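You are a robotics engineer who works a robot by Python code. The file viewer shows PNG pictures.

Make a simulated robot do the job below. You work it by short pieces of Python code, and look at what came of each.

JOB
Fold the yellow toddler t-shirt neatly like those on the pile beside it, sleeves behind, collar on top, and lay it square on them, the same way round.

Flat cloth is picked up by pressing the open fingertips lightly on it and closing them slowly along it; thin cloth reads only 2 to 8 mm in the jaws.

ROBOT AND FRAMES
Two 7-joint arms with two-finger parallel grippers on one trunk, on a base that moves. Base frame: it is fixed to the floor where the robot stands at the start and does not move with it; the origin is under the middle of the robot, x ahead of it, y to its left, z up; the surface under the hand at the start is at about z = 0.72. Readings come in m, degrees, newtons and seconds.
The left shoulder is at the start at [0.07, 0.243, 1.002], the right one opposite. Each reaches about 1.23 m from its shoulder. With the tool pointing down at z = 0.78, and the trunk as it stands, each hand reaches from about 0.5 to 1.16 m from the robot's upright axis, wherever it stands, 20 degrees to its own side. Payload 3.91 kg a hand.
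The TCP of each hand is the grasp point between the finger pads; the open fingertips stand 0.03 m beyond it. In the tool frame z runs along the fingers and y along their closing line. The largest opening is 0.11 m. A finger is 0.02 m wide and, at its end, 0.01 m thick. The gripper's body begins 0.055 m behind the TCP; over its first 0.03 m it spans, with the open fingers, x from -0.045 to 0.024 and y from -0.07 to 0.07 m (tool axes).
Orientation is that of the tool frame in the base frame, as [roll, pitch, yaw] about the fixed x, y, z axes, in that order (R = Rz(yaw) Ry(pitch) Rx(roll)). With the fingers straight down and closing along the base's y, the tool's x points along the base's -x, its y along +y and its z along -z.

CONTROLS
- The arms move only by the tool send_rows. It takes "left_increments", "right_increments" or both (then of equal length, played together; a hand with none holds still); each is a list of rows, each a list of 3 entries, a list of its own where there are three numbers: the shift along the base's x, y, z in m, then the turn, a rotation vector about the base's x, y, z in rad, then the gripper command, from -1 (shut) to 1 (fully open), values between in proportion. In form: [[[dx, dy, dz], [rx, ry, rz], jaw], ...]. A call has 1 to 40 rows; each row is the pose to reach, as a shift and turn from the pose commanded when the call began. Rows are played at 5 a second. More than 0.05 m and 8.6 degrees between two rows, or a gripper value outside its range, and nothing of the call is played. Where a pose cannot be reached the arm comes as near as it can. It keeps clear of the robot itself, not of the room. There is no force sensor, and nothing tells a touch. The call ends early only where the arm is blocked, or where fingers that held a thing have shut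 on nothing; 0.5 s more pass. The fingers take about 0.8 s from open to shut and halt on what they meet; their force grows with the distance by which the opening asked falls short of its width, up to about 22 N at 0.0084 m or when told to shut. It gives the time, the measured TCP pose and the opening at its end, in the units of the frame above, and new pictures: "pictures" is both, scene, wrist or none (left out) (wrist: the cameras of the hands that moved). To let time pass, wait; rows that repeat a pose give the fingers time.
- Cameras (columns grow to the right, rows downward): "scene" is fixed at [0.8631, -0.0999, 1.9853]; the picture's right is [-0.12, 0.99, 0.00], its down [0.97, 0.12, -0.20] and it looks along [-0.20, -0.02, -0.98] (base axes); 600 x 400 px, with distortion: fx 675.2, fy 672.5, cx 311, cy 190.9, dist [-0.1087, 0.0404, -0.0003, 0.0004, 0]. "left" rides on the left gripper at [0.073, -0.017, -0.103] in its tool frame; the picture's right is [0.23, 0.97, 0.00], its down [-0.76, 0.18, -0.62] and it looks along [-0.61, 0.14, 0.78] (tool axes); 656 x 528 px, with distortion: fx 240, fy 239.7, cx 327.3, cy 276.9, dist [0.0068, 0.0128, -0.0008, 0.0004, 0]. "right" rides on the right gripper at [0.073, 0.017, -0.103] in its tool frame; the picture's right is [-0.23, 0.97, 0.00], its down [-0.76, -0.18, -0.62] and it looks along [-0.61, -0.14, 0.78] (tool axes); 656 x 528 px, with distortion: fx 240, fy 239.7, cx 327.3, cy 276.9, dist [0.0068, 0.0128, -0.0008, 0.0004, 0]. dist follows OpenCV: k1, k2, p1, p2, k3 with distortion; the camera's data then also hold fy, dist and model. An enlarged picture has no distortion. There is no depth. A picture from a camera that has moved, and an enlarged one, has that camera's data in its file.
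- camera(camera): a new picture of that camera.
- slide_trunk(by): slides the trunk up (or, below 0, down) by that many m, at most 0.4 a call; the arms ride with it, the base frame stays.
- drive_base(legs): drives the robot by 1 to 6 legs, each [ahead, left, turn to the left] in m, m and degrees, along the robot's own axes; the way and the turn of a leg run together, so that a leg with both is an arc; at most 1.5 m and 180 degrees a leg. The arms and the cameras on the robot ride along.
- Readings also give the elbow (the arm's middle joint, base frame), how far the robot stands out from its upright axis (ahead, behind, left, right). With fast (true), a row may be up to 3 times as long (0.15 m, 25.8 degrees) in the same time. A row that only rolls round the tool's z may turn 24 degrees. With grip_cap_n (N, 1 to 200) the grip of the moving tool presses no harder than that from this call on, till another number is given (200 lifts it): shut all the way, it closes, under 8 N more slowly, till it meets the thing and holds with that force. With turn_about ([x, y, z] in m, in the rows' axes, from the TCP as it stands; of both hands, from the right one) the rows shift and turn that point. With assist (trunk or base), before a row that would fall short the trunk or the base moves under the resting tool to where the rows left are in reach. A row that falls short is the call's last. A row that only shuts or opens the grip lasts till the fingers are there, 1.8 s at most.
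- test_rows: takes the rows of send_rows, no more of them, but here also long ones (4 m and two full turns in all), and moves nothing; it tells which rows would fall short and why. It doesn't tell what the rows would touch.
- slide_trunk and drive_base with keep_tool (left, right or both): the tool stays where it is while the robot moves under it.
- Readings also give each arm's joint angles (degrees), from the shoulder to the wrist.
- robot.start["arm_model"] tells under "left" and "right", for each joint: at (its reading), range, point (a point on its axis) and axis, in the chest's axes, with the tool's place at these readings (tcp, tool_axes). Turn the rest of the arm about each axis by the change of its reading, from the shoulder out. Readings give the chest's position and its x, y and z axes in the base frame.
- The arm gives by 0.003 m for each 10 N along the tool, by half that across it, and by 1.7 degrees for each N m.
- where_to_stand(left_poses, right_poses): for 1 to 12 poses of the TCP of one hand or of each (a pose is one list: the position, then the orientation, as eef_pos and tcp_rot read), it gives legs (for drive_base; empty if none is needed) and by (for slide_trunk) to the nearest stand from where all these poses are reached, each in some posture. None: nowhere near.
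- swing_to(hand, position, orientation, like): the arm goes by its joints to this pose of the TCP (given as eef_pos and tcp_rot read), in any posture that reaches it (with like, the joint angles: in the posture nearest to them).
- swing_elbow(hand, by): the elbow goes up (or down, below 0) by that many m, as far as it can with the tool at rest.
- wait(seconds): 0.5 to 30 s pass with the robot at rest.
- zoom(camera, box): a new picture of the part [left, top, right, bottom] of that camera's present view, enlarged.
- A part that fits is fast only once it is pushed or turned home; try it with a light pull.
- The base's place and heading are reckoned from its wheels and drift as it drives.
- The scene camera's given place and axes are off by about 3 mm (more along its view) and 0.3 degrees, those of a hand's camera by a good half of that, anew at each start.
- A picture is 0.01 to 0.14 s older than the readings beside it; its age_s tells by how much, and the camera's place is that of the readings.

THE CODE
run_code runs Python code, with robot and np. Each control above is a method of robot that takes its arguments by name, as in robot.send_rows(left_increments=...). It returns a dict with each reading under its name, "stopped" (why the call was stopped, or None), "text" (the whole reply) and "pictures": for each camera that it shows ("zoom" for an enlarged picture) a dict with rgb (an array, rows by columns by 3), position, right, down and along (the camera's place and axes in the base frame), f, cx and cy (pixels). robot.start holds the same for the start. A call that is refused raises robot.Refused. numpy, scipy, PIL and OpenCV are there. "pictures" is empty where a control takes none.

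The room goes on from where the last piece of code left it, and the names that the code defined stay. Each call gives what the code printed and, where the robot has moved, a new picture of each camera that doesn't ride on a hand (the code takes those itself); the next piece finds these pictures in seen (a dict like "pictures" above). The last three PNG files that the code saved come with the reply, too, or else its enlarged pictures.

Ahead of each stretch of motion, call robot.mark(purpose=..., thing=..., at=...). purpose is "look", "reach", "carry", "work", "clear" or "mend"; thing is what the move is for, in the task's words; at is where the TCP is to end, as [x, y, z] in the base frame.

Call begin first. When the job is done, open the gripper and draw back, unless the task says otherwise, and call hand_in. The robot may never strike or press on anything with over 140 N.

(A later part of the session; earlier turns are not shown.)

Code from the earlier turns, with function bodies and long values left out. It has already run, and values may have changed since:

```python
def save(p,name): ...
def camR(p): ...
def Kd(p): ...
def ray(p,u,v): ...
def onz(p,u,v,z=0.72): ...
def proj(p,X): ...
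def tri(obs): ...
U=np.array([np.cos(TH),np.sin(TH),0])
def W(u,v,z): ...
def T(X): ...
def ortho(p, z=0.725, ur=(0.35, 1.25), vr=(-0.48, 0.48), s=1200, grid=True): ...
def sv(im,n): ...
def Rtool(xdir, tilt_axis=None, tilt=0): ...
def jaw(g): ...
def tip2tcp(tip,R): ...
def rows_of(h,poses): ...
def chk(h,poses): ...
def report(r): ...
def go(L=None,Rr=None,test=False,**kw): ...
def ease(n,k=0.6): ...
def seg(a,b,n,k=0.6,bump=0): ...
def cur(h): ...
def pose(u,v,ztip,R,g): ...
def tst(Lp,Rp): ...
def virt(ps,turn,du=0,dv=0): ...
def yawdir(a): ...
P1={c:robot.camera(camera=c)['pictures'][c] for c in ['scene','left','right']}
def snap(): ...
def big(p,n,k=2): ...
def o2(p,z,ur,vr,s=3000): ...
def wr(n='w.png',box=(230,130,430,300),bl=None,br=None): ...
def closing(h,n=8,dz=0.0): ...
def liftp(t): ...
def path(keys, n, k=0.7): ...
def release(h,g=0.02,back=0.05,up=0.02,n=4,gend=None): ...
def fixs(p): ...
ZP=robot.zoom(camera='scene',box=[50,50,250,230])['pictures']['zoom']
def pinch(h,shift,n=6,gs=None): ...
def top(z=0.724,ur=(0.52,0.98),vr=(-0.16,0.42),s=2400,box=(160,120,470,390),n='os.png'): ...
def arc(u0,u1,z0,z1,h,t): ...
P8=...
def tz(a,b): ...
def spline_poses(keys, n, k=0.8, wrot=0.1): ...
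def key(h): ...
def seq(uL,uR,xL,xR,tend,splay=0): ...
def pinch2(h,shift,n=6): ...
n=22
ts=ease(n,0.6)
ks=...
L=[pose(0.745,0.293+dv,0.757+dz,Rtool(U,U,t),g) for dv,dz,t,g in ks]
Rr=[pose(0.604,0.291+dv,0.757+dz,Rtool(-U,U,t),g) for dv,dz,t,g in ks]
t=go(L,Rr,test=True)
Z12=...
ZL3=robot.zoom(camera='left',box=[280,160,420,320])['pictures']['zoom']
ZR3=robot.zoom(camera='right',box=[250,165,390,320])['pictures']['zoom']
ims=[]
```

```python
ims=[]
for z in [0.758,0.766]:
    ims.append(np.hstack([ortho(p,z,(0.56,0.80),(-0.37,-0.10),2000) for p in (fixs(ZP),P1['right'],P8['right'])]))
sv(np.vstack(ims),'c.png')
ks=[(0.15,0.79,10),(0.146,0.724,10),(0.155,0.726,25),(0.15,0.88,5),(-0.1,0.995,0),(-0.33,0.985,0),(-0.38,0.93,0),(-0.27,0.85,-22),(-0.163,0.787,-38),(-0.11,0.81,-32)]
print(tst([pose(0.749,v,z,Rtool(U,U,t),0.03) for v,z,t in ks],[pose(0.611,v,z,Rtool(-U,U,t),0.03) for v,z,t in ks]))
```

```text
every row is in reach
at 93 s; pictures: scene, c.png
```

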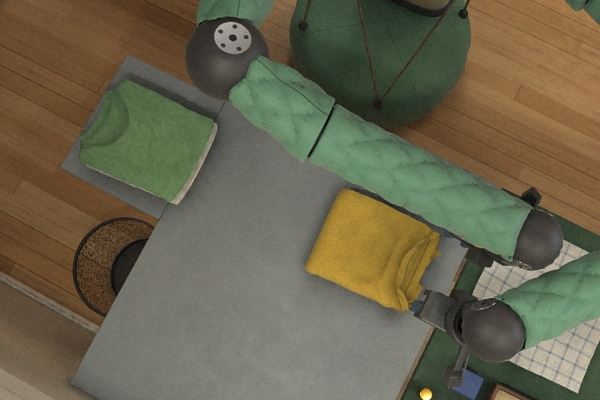

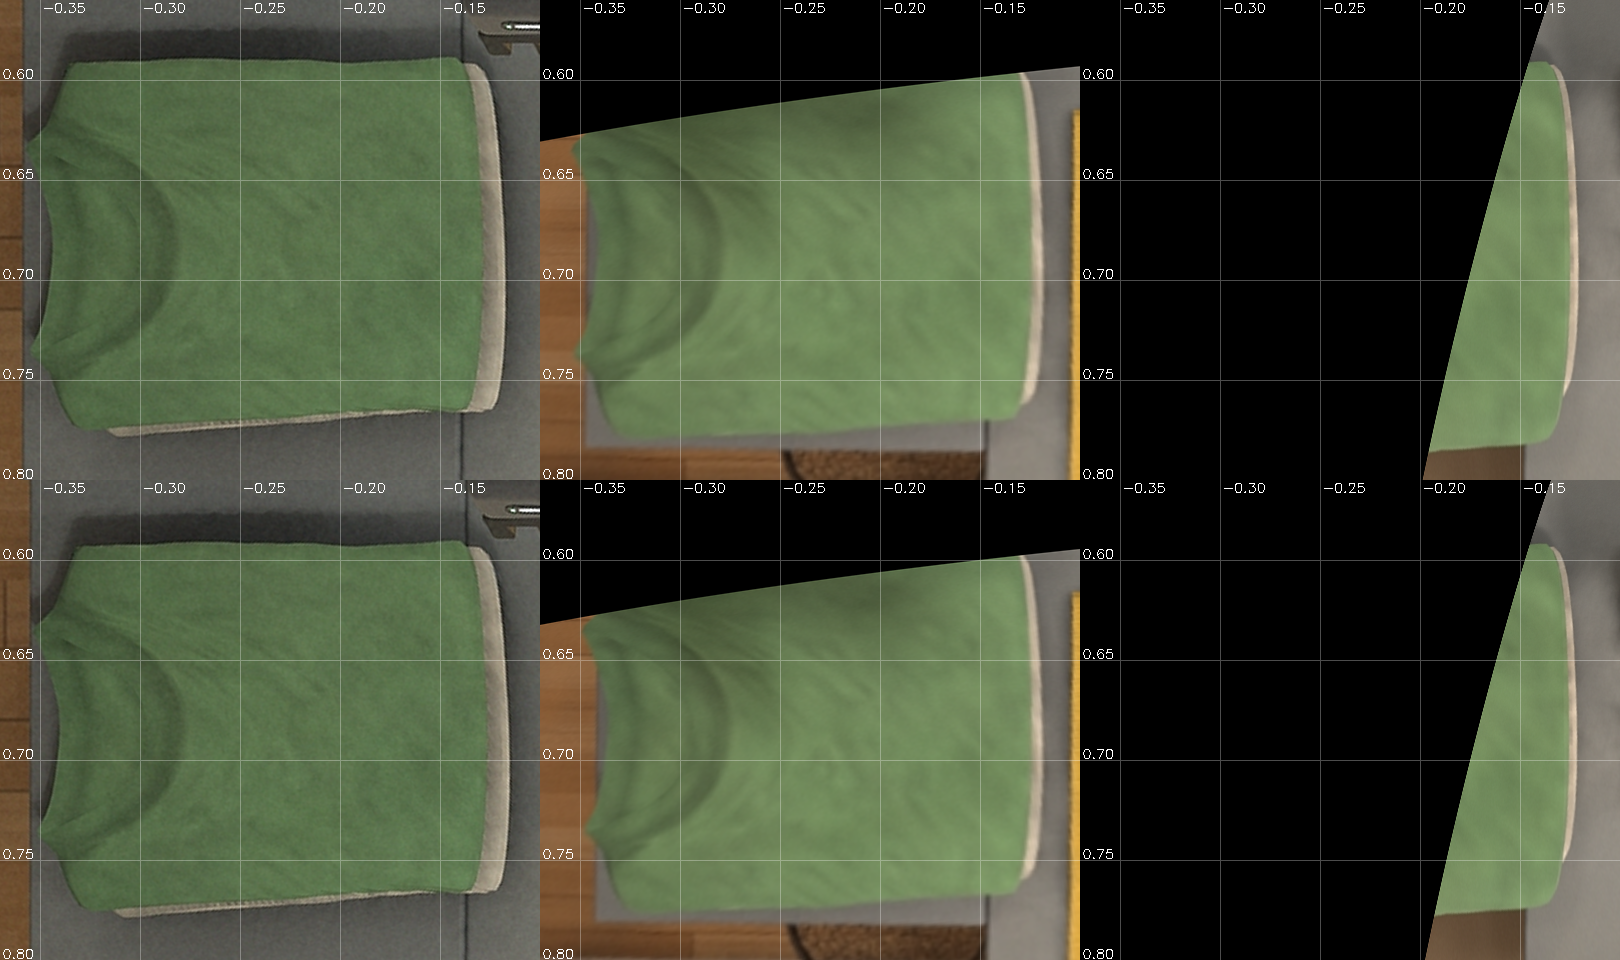

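```python
RLg=Rtool(U,U,10);RRg=Rtool(-U,U,10)
L=spline_poses([key('left'),((0.746,0.24,0.815),Rtool(U,U,0),0.032),((0.747,0.160,0.78),RLg,0.037),((0.747,0.151,0.75),RLg,0.037),((0.747,0.1525,0.7225),RLg,0.037)],14,0.8,0.1)
Rr=spline_poses([key('right'),((0.607,0.236,0.815),Rtool(-U,U,0),0.032),((0.609,0.155,0.78),RRg,0.037),((0.609,0.146,0.75),RRg,0.037),((0.609,0.1475,0.723),RRg,0.037)],14,0.8,0.1)
t=go(L,Rr,test=True)
if 'every row' in t['text']:
    robot.mark(purpose='reach',thing='folded yellow t-shirt',at=Rr[-1][0].tolist())
    r=go(L,Rr);wr()
```

```text
L 14 (np.float64(0.0321), np.float64(4.16))
R 14 (np.float64(0.0324), np.float64(4.13))
every row is in reach
L 14 (np.float64(0.0321), np.float64(4.16))
R 14 (np.float64(0.0324), np.float64(4.13))
t 96.7 stopped None
left tip uvz [0.7454 0.1492 0.7262] err [-1.6 -3.3  3.7] rot err 0.1 gap 0.0359 J [96.1, 41.6, -103.0, 108.3, 87.3, -89.3, -111.3] elbow [0.52 0.55 1.04]
right tip uvz [0.6079 0.1444 0.7256] err [-1.1 -3.   2.7] rot err 0.14 gap 0.0371 J [91.8, 17.2, -97.3, 112.0, 88.0, -73.1, 92.5] elbow [ 0.58 -0.39  1.01]
at 97 s; pictures: scene, w.png
```

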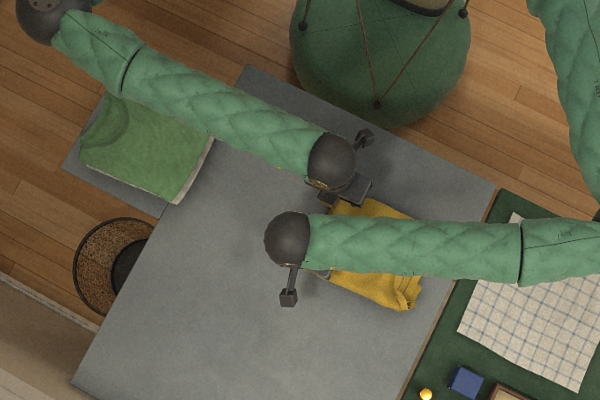

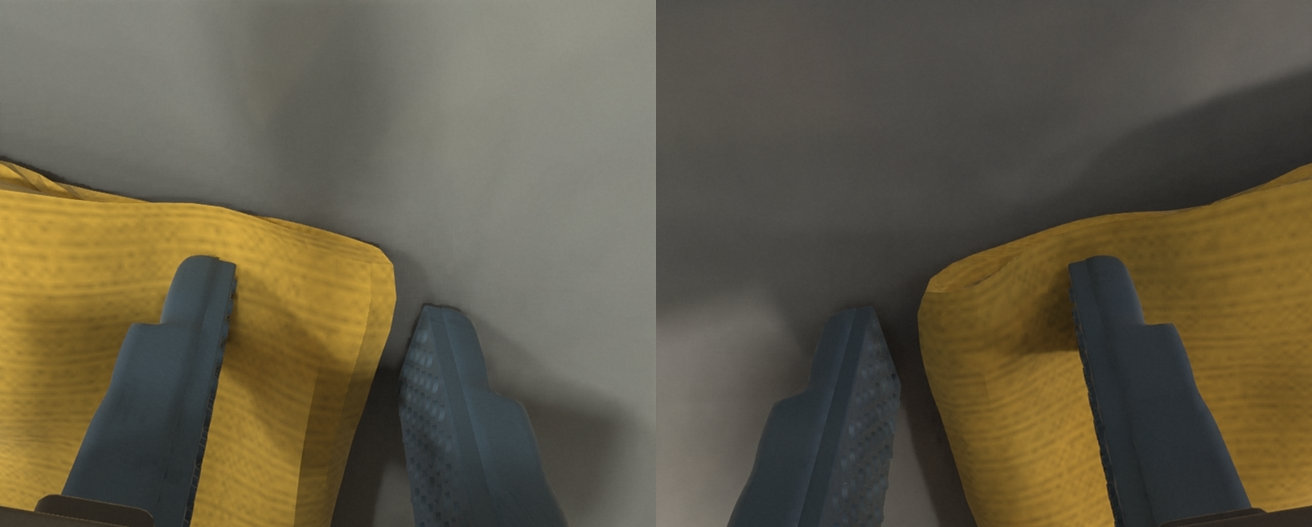

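```python
def scoop(h,x,dz=0):
    (u,v,z),R,g=key(h);th0=np.radians(10)
    vi=v+g/2*np.cos(th0);zi=z+g/2*np.sin(th0)+dz
    geo=[0.033,0.029,0.025,0.021,0.017,0.013,0.010,0.010];tl=[11.5,13,15,17.5,20.5,23.5,25,25.3]
    gj=[g,0.033,0.029,0.025,0.021,0.017,0.013,0]
    return [pose(u,vi-a/2*np.cos(np.radians(t)),zi-a/2*np.sin(np.radians(t)),Rtool(x,U,t),b) for a,t,b in zip(geo,tl,gj)]
r=go(scoop('left',U),scoop('right',-U,-0.0005));wr()
```

```text
L 8 (np.float64(0.0013), np.float64(3.0))
R 8 (np.float64(0.0015), np.float64(3.0))
t 99.0 stopped None
left tip uvz [0.7449 0.1627 0.7281] err [-2.  -3.7  4.5] rot err 0.44 gap 0.0078 J [98.3, 36.4, -107.6, 106.5, 84.5, -100.2, -108.7] elbow [0.54 0.51 1.05]
right tip uvz [0.6074 0.1582 0.7275] err [-1.7 -2.9  3.9] rot err 0.17 gap 0.0082 J [86.1, 22.1, -93.4, 114.7, 83.9, -61.8, 90.5] elbow [ 0.57 -0.43  0.96]
at 99 s; pictures: scene, w.png
```

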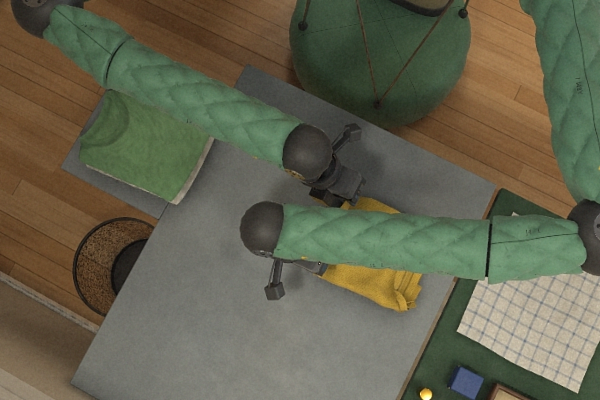

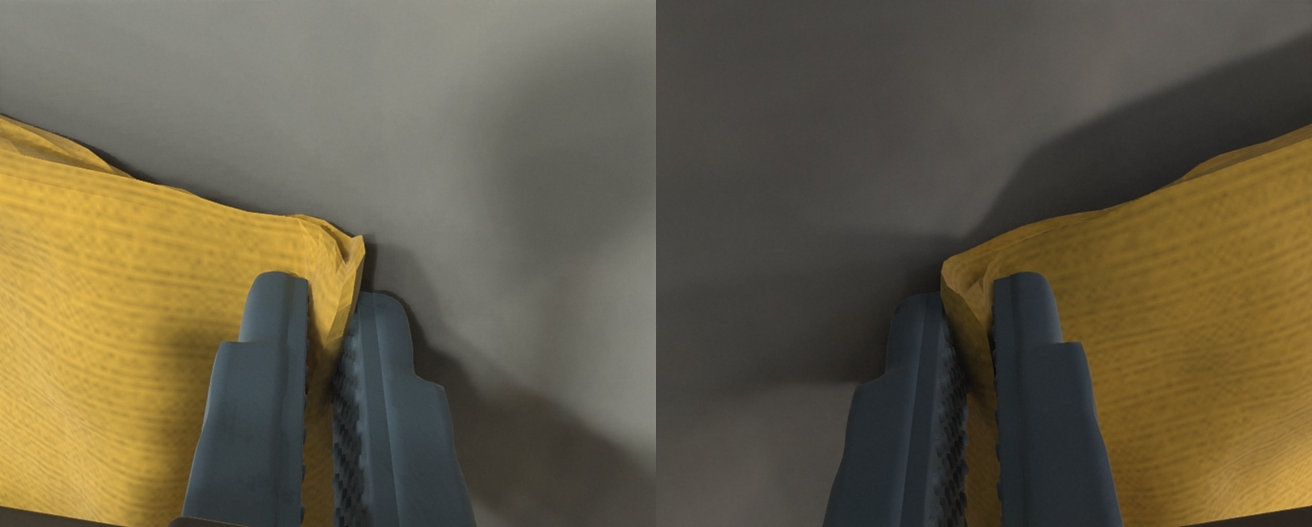

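```python
(uL,vL,zL),_,_=key('left');(uR,vR,zR),_,_=key('right');print(uL,vL,zL,uR,vR,zR)
K=path([(0,0.164,0.724,25),(0,0.178,0.79,22),(0.001,0.175,0.87,10),(0.003,0.13,0.945,1),(0.005,0.05,0.985,0),(0.006,-0.02,0.992,0)],17,0.85)
L=[pose(uL+du,v+0.002,z,Rtool(U,U,t),0) for du,v,z,t in K]
Rr=[pose(uR+du,v-0.002,z,Rtool(-U,U,t),0) for du,v,z,t in K]
t=go(L,Rr,test=True)
if 'every row' in t['text']:
    robot.mark(purpose='carry',thing='folded yellow t-shirt',at=W(0.612,-0.163,0.81).tolist())
    r=go(L,Rr)
    P13=snap();big(P13['left'],'l.png',1.5);big(P13['right'],'r.png',1.5)
    big(robot.zoom(camera='scene',box=[150,100,380,280])['pictures']['zoom'],'s.png',2)
```

```text
0.7469999999999998 0.16619853068242196 0.7235757019699023 0.609 0.16119853068242196 0.7235757019699023
L 17 (np.float64(0.0359), np.float64(5.24))
R 17 (np.float64(0.0359), np.float64(5.24))
every row is in reach
L 17 (np.float64(0.0359), np.float64(5.24))
R 17 (np.float64(0.0359), np.float64(5.24))
t 103.6 stopped None
left tip uvz [ 0.7522 -0.0188  0.994 ] err [-0.9 -0.7  2. ] rot err 0.25 gap 0.007 J [107.9, 28.3, -89.6, 97.6, 106.3, -96.3, -107.5] elbow [0.56 0.44 1.15]
right tip uvz [ 0.614  -0.0231  0.9932] err [-1.1 -1.1  1.2] rot err 0.14 gap 0.007 J [108.6, 31.0, -85.8, 114.8, 109.7, -95.4, 82.9] elbow [ 0.51 -0.51  1.16]
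at 107 s; pictures: scene, l.png, r.png, s.png
```

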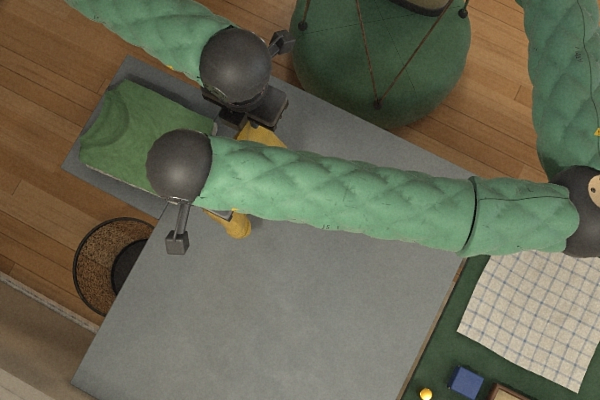

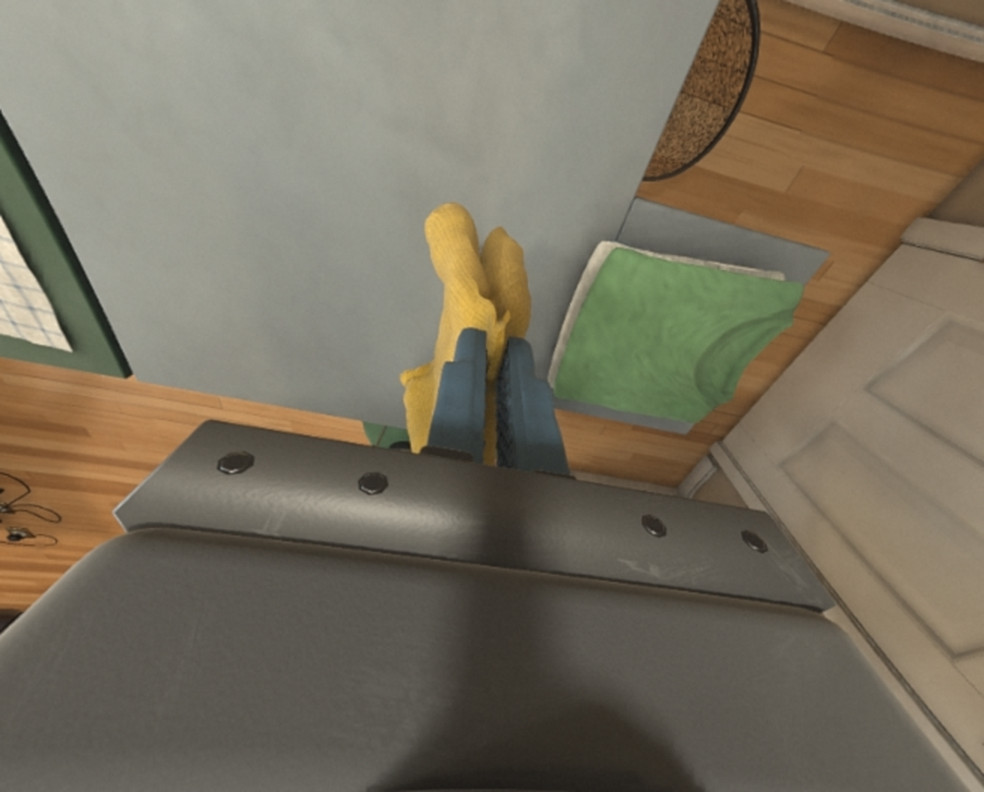

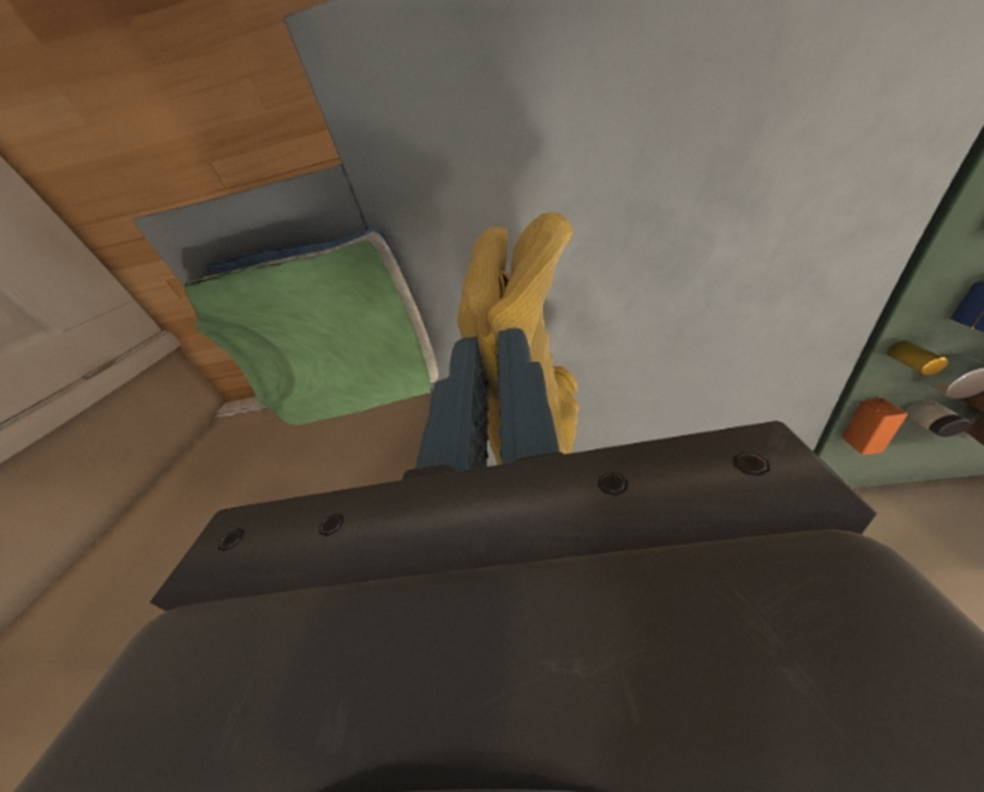

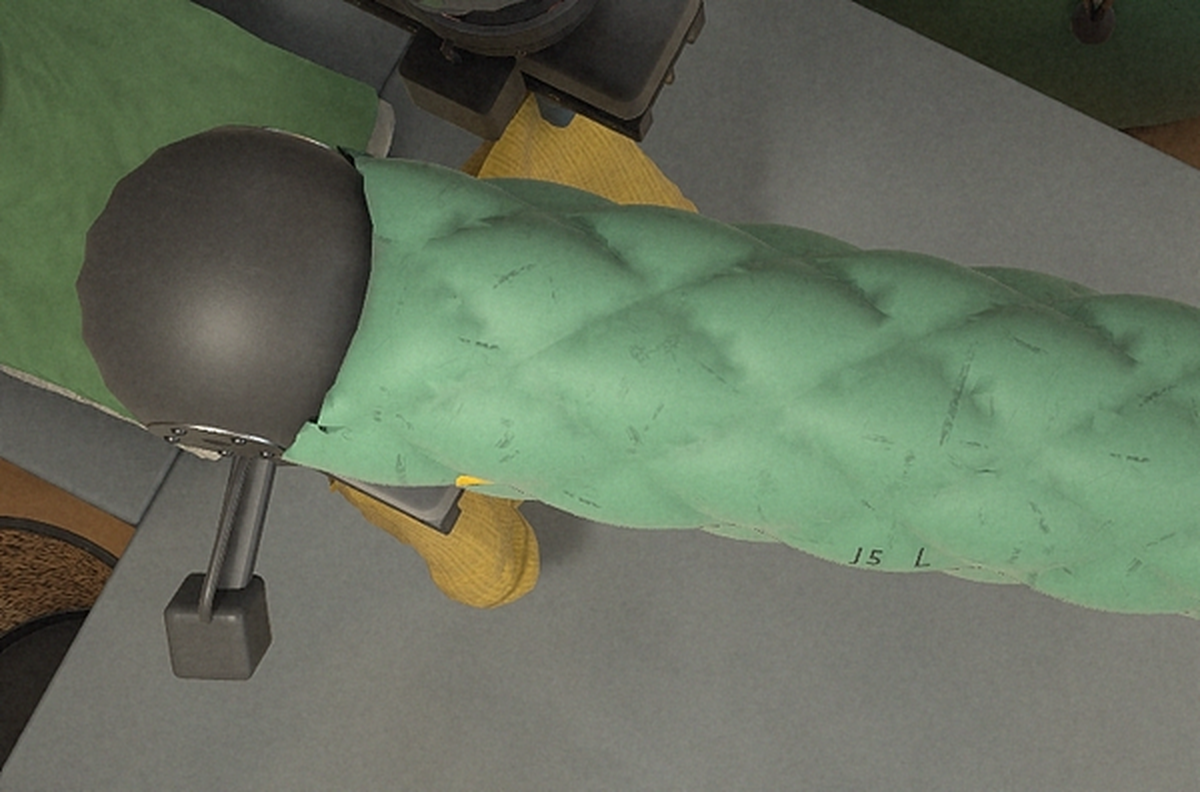

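```python
for nm,c,px,z in [('hem far','left',(447,205),0.825),('shoulder far','left',(500,228),0.82),('hem near','right',(553,213),0.825),('shoulder near','right',(495,228),0.82)]:
    print(nm,[np.round(T(onz(P13[c],px[0]/1.5,px[1]/1.5,zz)),3) for zz in (z-0.015,z,z+0.015)])
print(tri([(P13['left'],403/1.5,377/1.5),(P13['right'],560/1.5,215/1.5)]))
ims=[np.hstack([ortho(p,0.768,(0.56,0.80),(-0.37,-0.10),2000) for p in (fixs(ZP),P13['left'],P13['right'])])]
sv(np.vstack(ims),'c.png')
wr('w.png',bl=(230,110,420,310),br=(240,110,430,310))
for vv in [-0.39,-0.41,-0.43]:
    ks=[(-0.2,0.992,0),(-0.35,0.985,0),(vv,0.95,0),(vv,0.915,0),(-0.29,0.85,-20),(-0.163,0.787,-38)]
    print(vv,tst([pose(0.755,v+0.002,z,Rtool(U,U,t),0) for v,z,t in ks],[pose(0.617,v-0.002,z,Rtool(-U,U,t),0) for v,z,t in ks]))
```

```text
hem far [array([0.773, 0.02 , 0.81 ]), array([0.775, 0.019, 0.825]), array([0.778, 0.018, 0.84 ])]
shoulder far [array([ 0.766, -0.023,  0.805]), array([ 0.768, -0.022,  0.82 ]), array([ 0.771, -0.021,  0.835])]
hem near [array([0.603, 0.03 , 0.81 ]), array([0.6  , 0.028, 0.825]), array([0.597, 0.027, 0.84 ])]
shoulder near [array([ 0.604, -0.016,  0.805]), array([ 0.601, -0.016,  0.82 ]), array([ 0.598, -0.015,  0.835])]
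(array([ 0.584043  , -0.16892297,  0.80609593]), [[2.2, 0.3], [2.9, -0.6]])
-0.39 every row is in reach
-0.41 every row is in reach
-0.43 every row is in reach
at 110 s; pictures: scene, c.png, w.png
```

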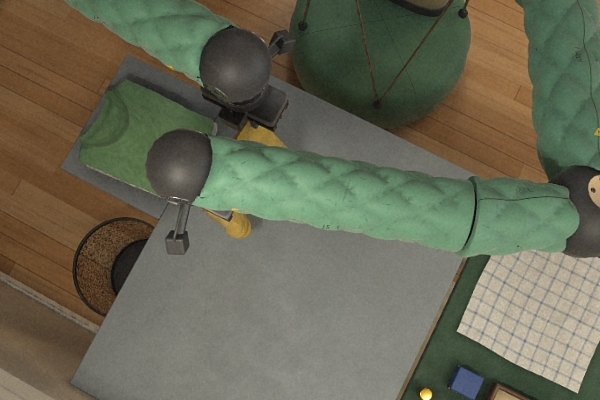

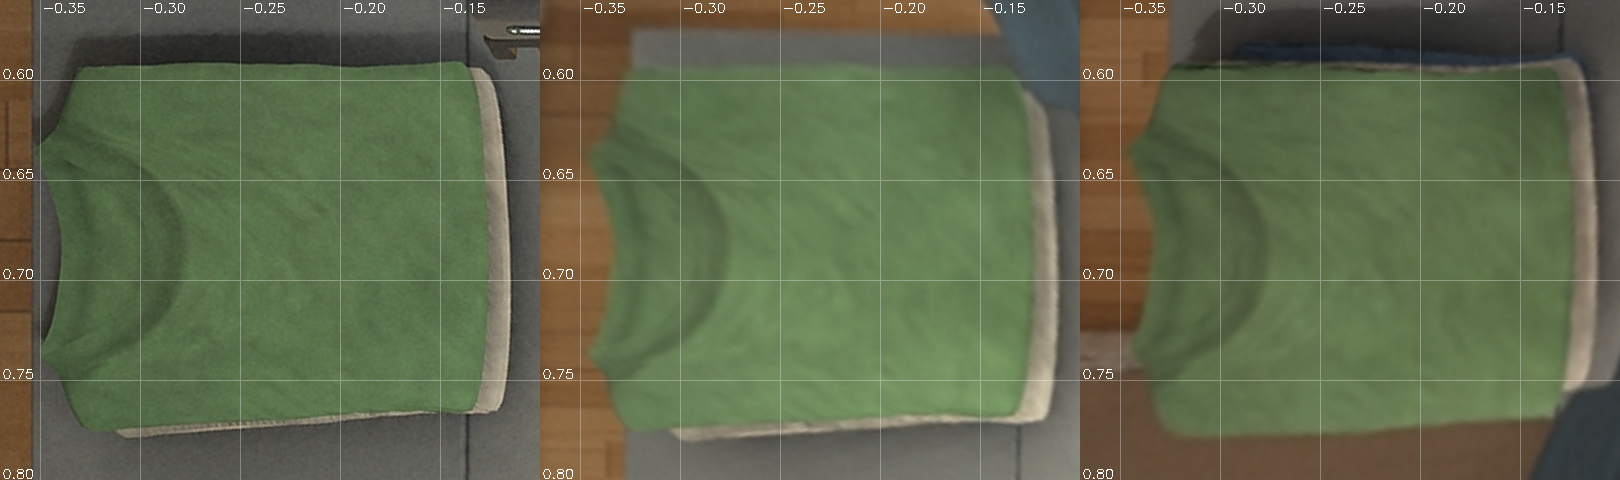

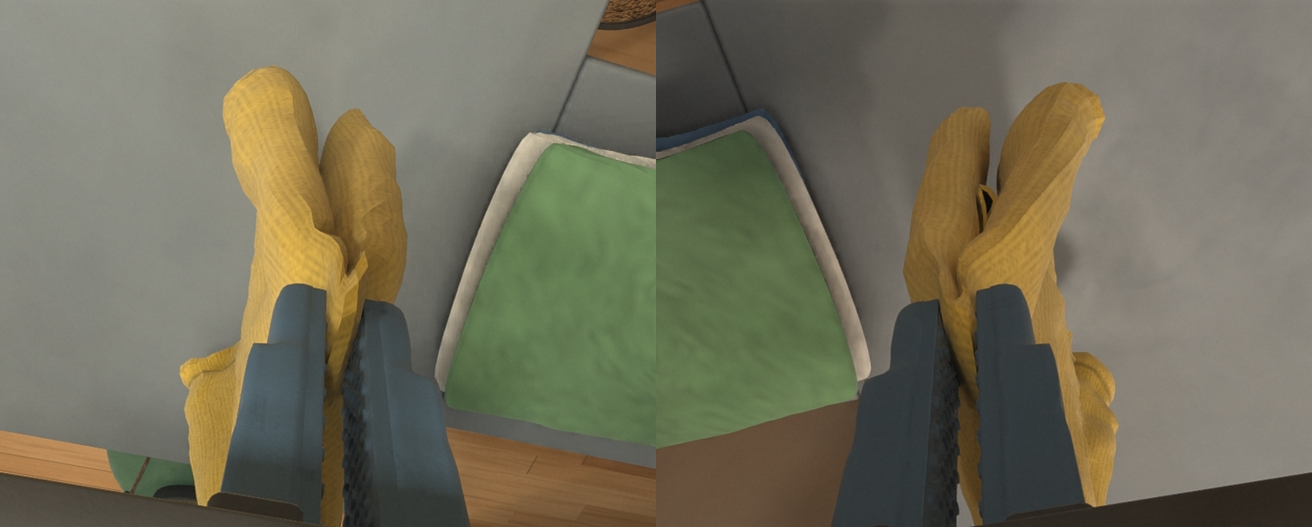

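```python
K1=path([(0.006,-0.02,0.992,0),(0.008,-0.2,0.992,-1),(0.010,-0.35,0.985,-4),(0.010,-0.40,0.962,-7),(0.010,-0.405,0.932,-9)],16,0.8)
K2=path([(0.010,-0.405,0.932,-9),(0.010,-0.385,0.912,-12),(0.008,-0.30,0.852,-24),(0.005,-0.21,0.80,-36),(0.004,-0.163,0.788,-38)],17,0.7)
K=np.vstack([K1,K2])
L=[pose(uL+du,v+0.002,z,Rtool(U,U,t),0) for du,v,z,t in K]
Rr=[pose(uR+du,v-0.002,z,Rtool(-U,U,t),0) for du,v,z,t in K]
t=go(L,Rr,test=True)
if 'every row' in t['text']:
    robot.mark(purpose='carry',thing='folded yellow t-shirt',at=Rr[-1][0].tolist())
    r=go(L,Rr)
    P14=snap();big(P14['left'],'l.png',1.5);big(P14['right'],'r.png',1.5)
    Z14=top(0.785,(0.53,0.83),(-0.42,-0.06),3600,(50,50,250,230))
```

```text
L 33 (np.float64(0.0379), np.float64(3.1))
R 33 (np.float64(0.0379), np.float64(3.1))
every row is in reach
L 33 (np.float64(0.0379), np.float64(3.1))
R 33 (np.float64(0.0379), np.float64(3.1))
t 116.5 stopped None
left tip uvz [ 0.7492 -0.1622  0.7899] err [-1.8 -1.2  1.9] rot err 0.14 gap 0.0066 J [84.2, 28.8, -86.1, 102.3, 95.5, -55.3, -107.7] elbow [0.58 0.45 0.96]
right tip uvz [ 0.611  -0.1653  0.7893] err [-2.1 -0.4  1.5] rot err 0.46 gap 0.007 J [111.4, 27.4, -117.4, 120.4, 94.4, -103.5, 84.9] elbow [ 0.52 -0.48  1.17]
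at 119 s; pictures: scene, l.png, r.png, os.png
```

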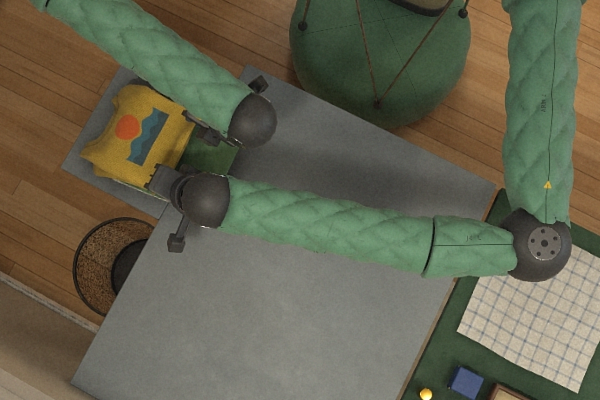

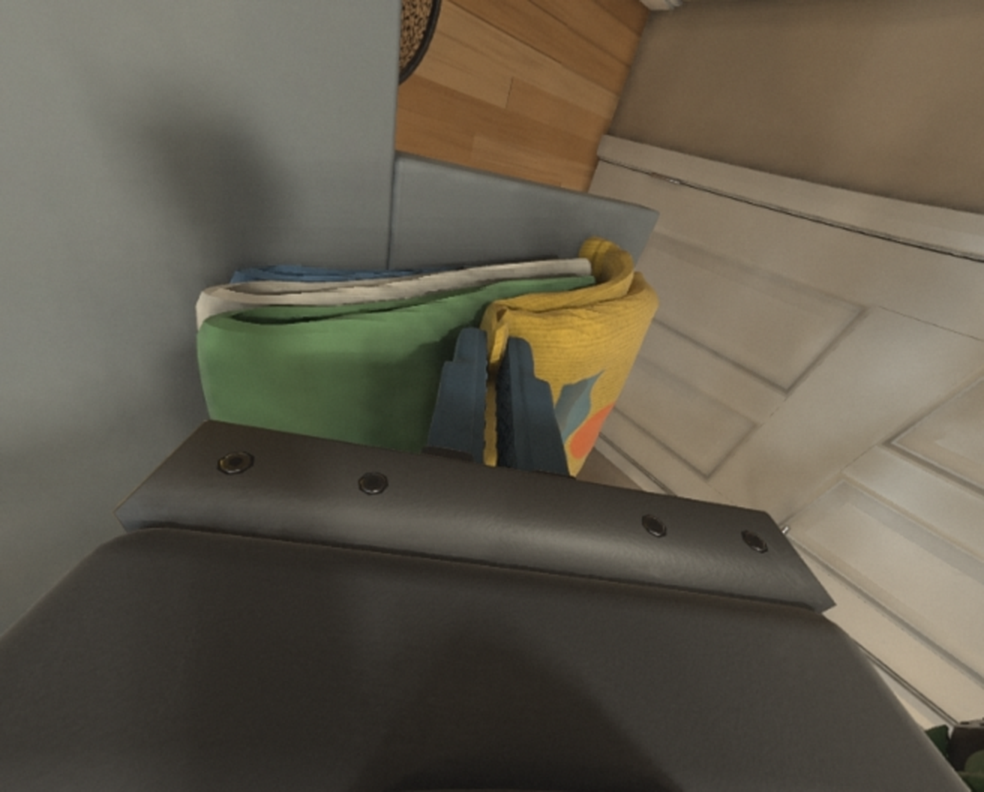

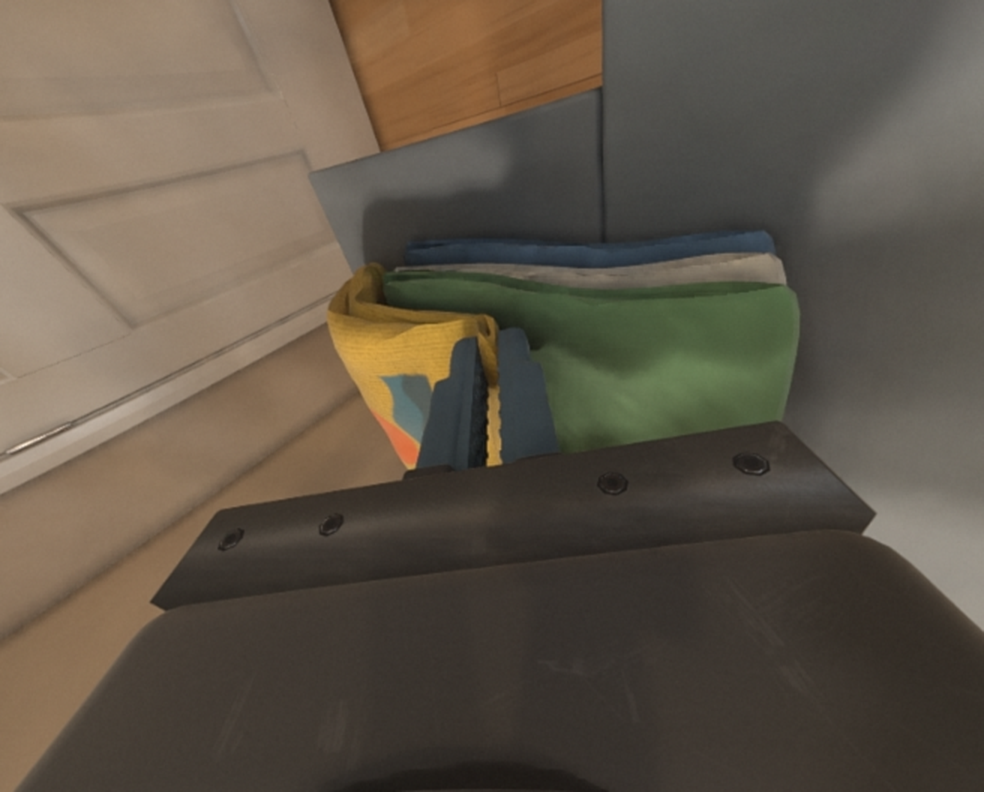

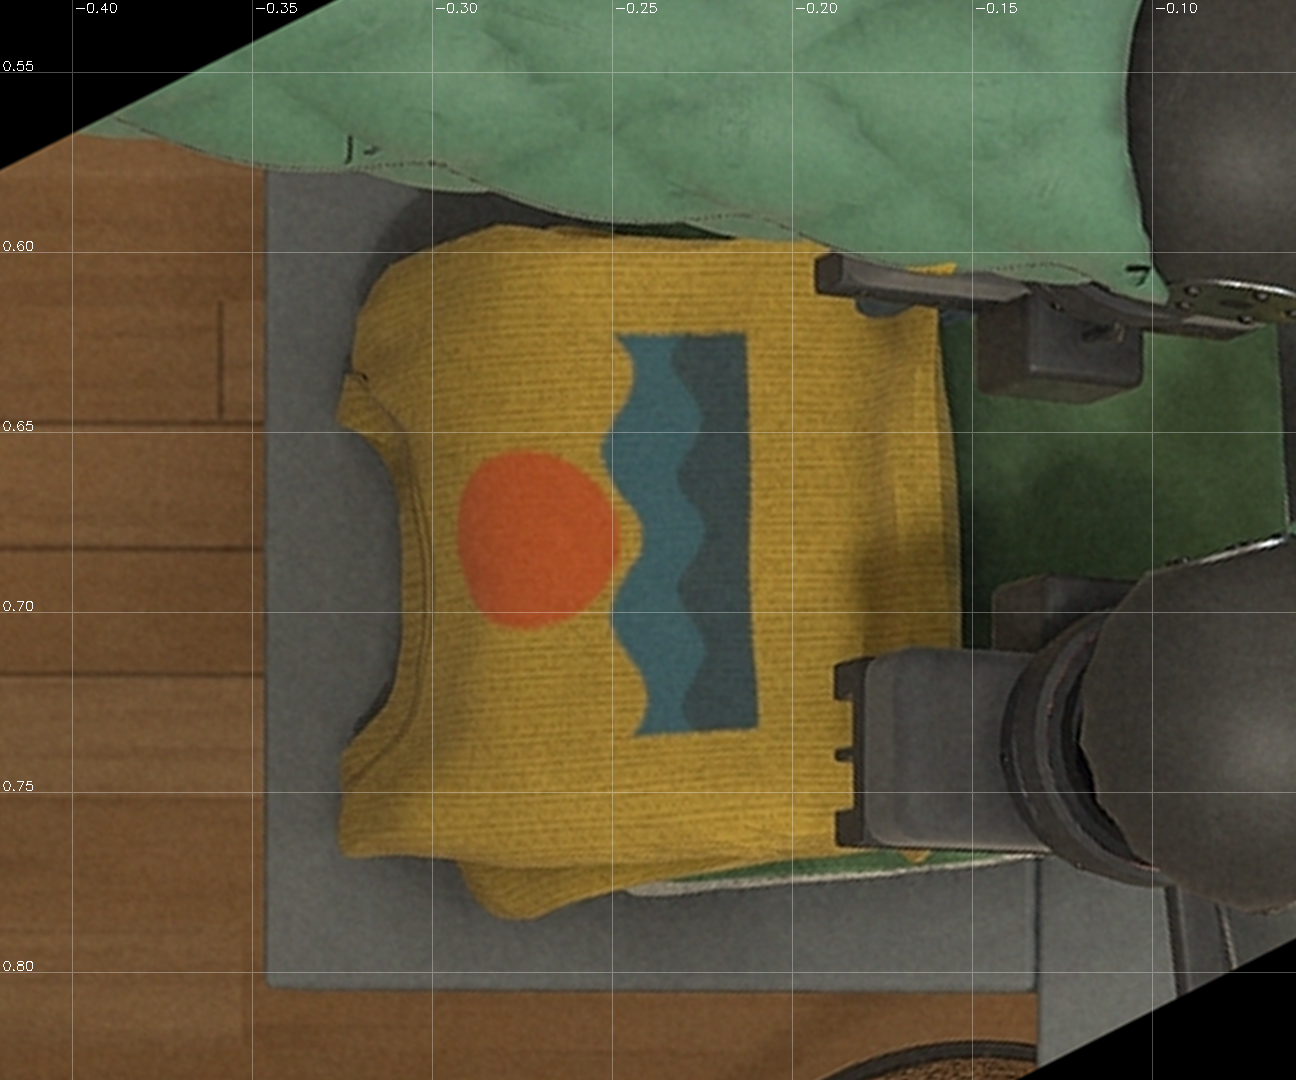

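```python
P15=snap()
Z15=fixs(robot.zoom(camera='scene',box=[50,50,280,230])['pictures']['zoom'])
ur=(0.54,0.84);vr=(-0.40,-0.02)
a=np.hstack([ortho(fixs(ZP),0.76,ur,vr,2000),ortho(Z15,0.76,ur,vr,2000)])
b=np.hstack([ortho(P15['left'],0.76,ur,vr,2000),ortho(P15['right'],0.76,ur,vr,2000)])
sv(np.vstack([a,b]),'c.png')
ZL5=robot.zoom(camera='left',box=[110,130,460,320])['pictures']['zoom'];big(ZL5,'zl.png',2)
ZR5=robot.zoom(camera='right',box=[195,130,550,320])['pictures']['zoom'];big(ZR5,'zr.png',2)
print({h:(np.round(key(h)[0],4),key(h)[2]) for h in ['left','right']})
```

```text
{'left': (array([ 0.751, -0.161,  0.788]), 0), 'right': (array([ 0.613, -0.165,  0.788]), 0)}
at 125 s; pictures: c.png, zl.png, zr.png
```

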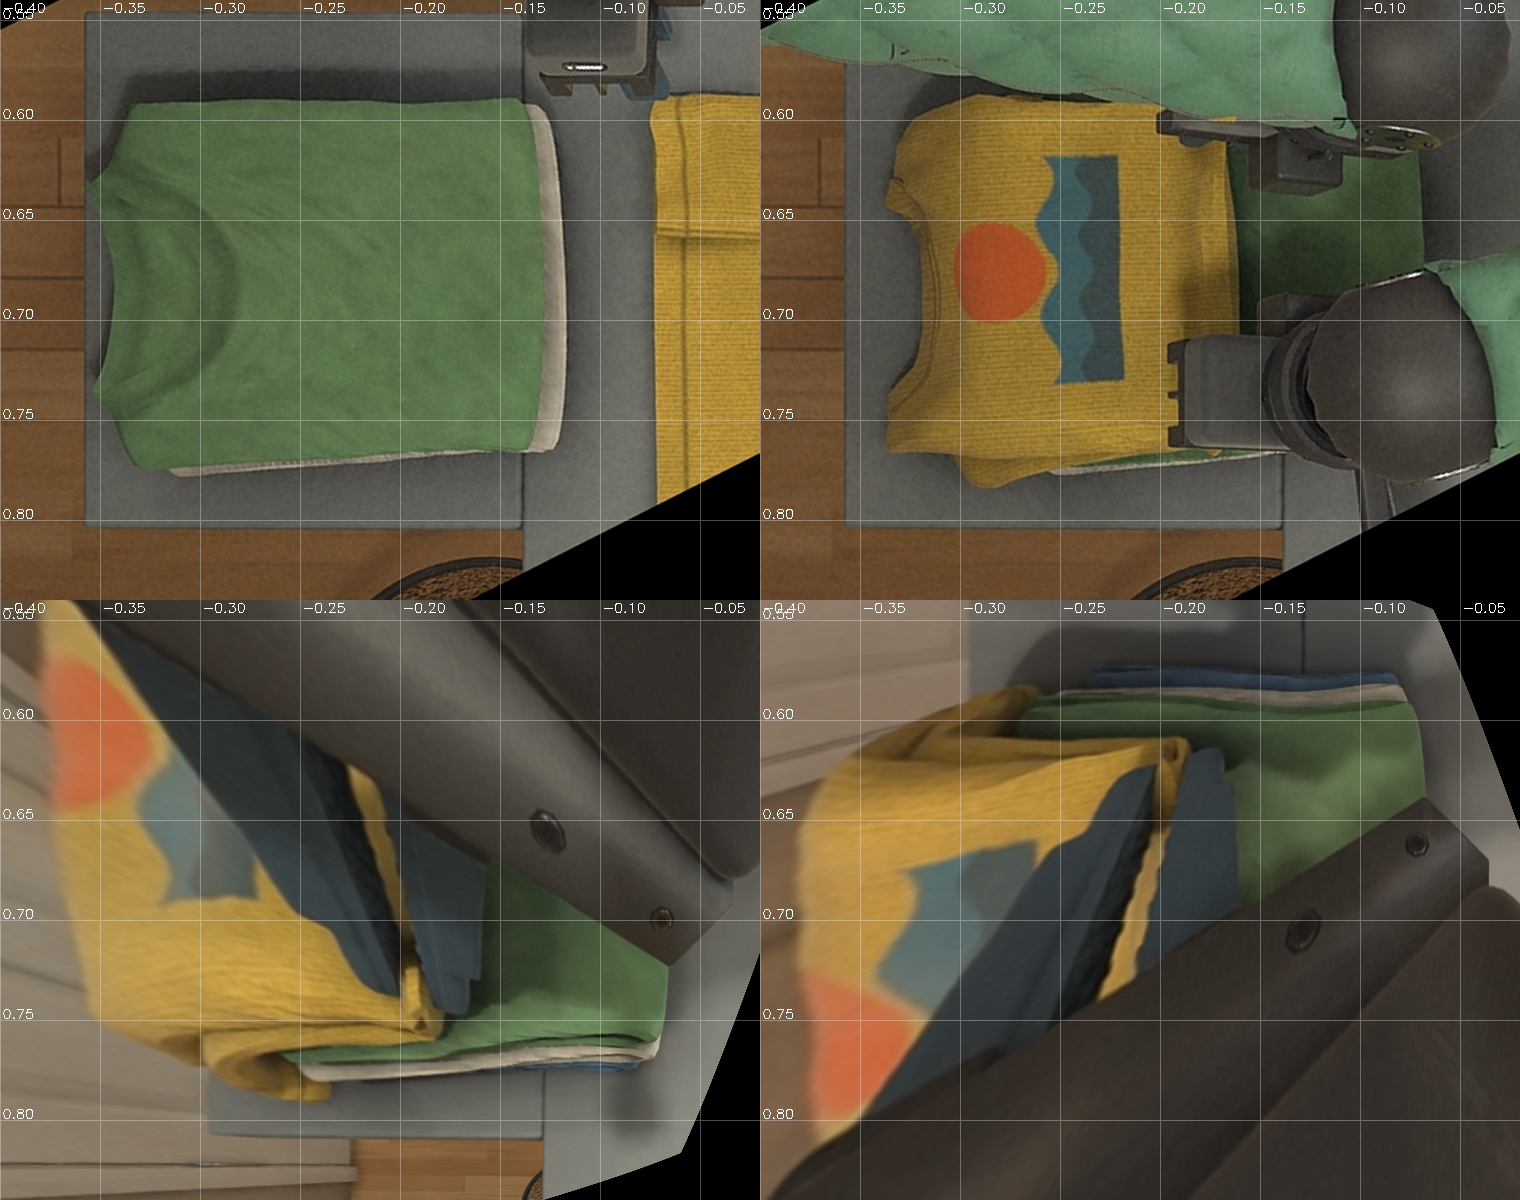

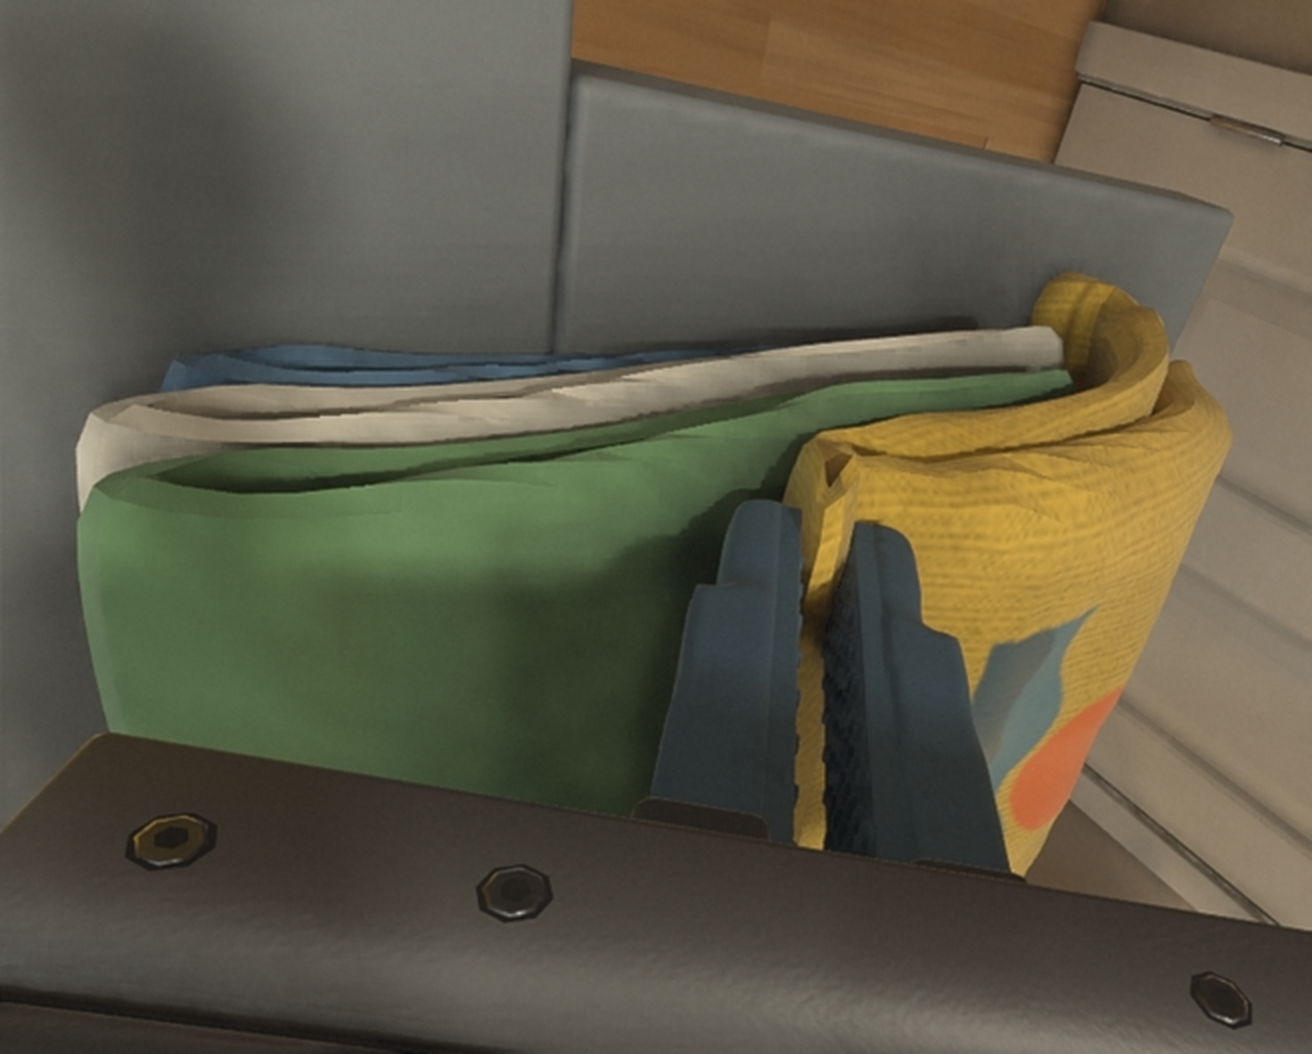

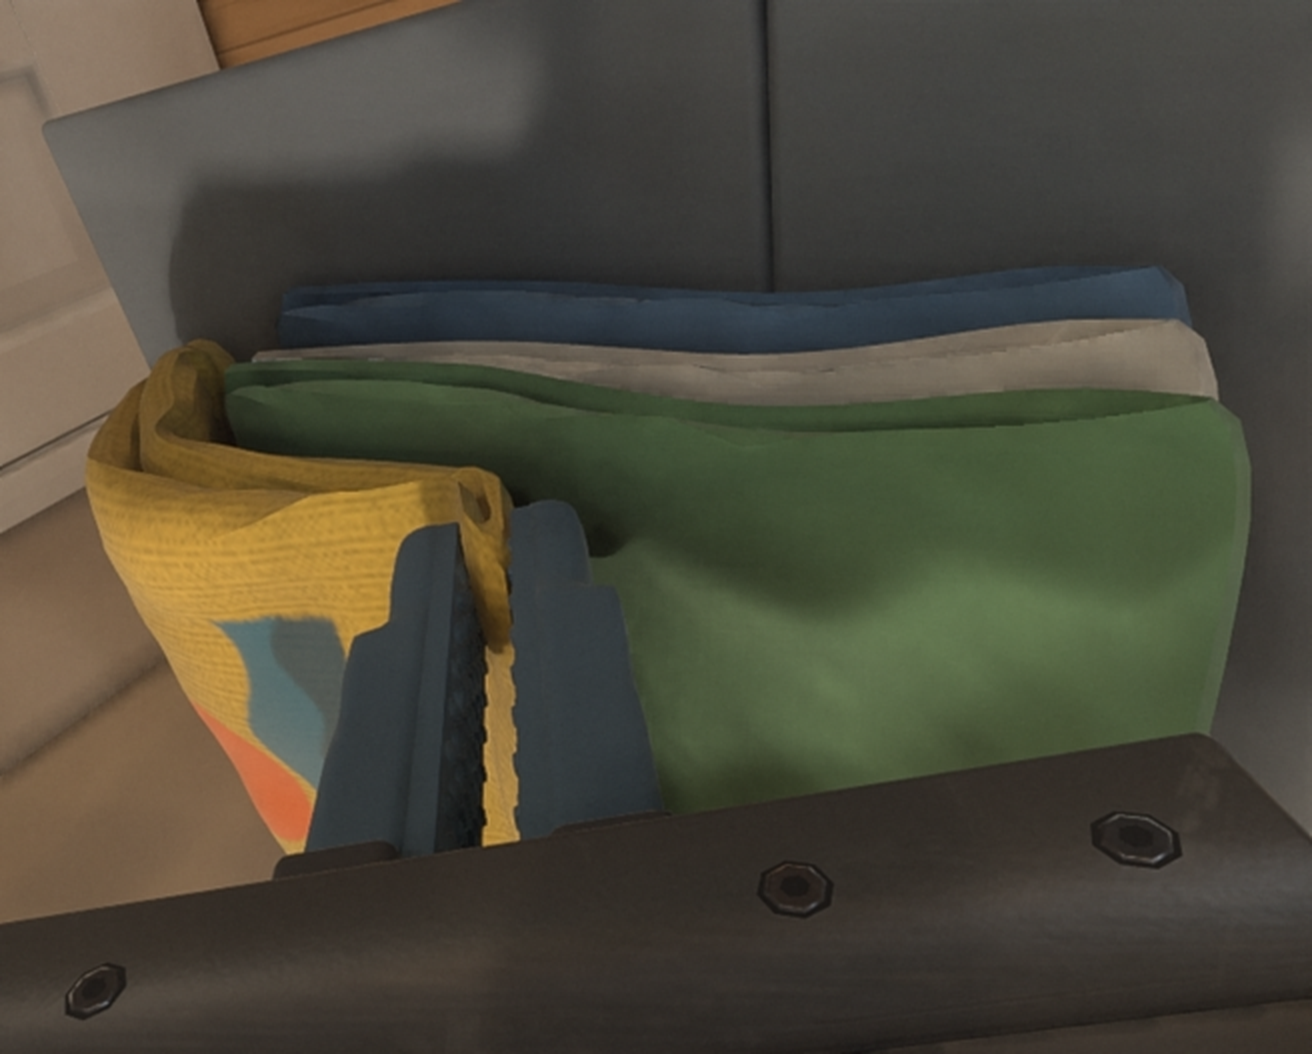

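```python
K=path([(0.004,-0.163,0.788,-38),(0.004,-0.195,0.845,-30),(0.005,-0.248,0.893,-20),(0.005,-0.28,0.93,-14)],12,0.8)
L=[pose(uL+du,v+0.002,z,Rtool(U,U,t),0) for du,v,z,t in K]
Rr=[pose(uR+du,v-0.002,z,Rtool(-U,U,t),0) for du,v,z,t in K]
t=go(L,Rr,test=True)
if 'every row' in t['text']:
    robot.mark(purpose='mend',thing='folded yellow t-shirt',at=Rr[-1][0].tolist())
    r=go(L,Rr)
    P16=snap()
    ZL6=robot.zoom(camera='left',box=[170,90,440,310])['pictures']['zoom'];big(ZL6,'zl.png',2)
    ZR6=robot.zoom(camera='right',box=[215,90,485,310])['pictures']['zoom'];big(ZR6,'zr.png',2)
    Z16=top(0.76,(0.53,0.83),(-0.40,-0.02),3000,(50,50,280,230))
```

```text
L 12 (np.float64(0.0243), np.float64(3.22))
R 12 (np.float64(0.0243), np.float64(3.22))
every row is in reach
L 12 (np.float64(0.0243), np.float64(3.22))
R 12 (np.float64(0.0243), np.float64(3.22))
t 128.3 stopped None
left tip uvz [ 0.7507 -0.28    0.9319] err [-1.2 -1.8  1.9] rot err 0.37 gap 0.0066 J [101.3, 8.4, -88.2, 84.6, 103.2, -80.1, -101.2] elbow [0.61 0.26 1.11]
right tip uvz [ 0.6127 -0.2831  0.9318] err [-1.3 -1.2  1.8] rot err 0.22 gap 0.007 J [120.9, 52.1, -108.1, 123.0, 102.9, -98.4, 64.6] elbow [ 0.36 -0.66  1.18]
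at 129 s; pictures: scene, zl.png, zr.png, os.png
```

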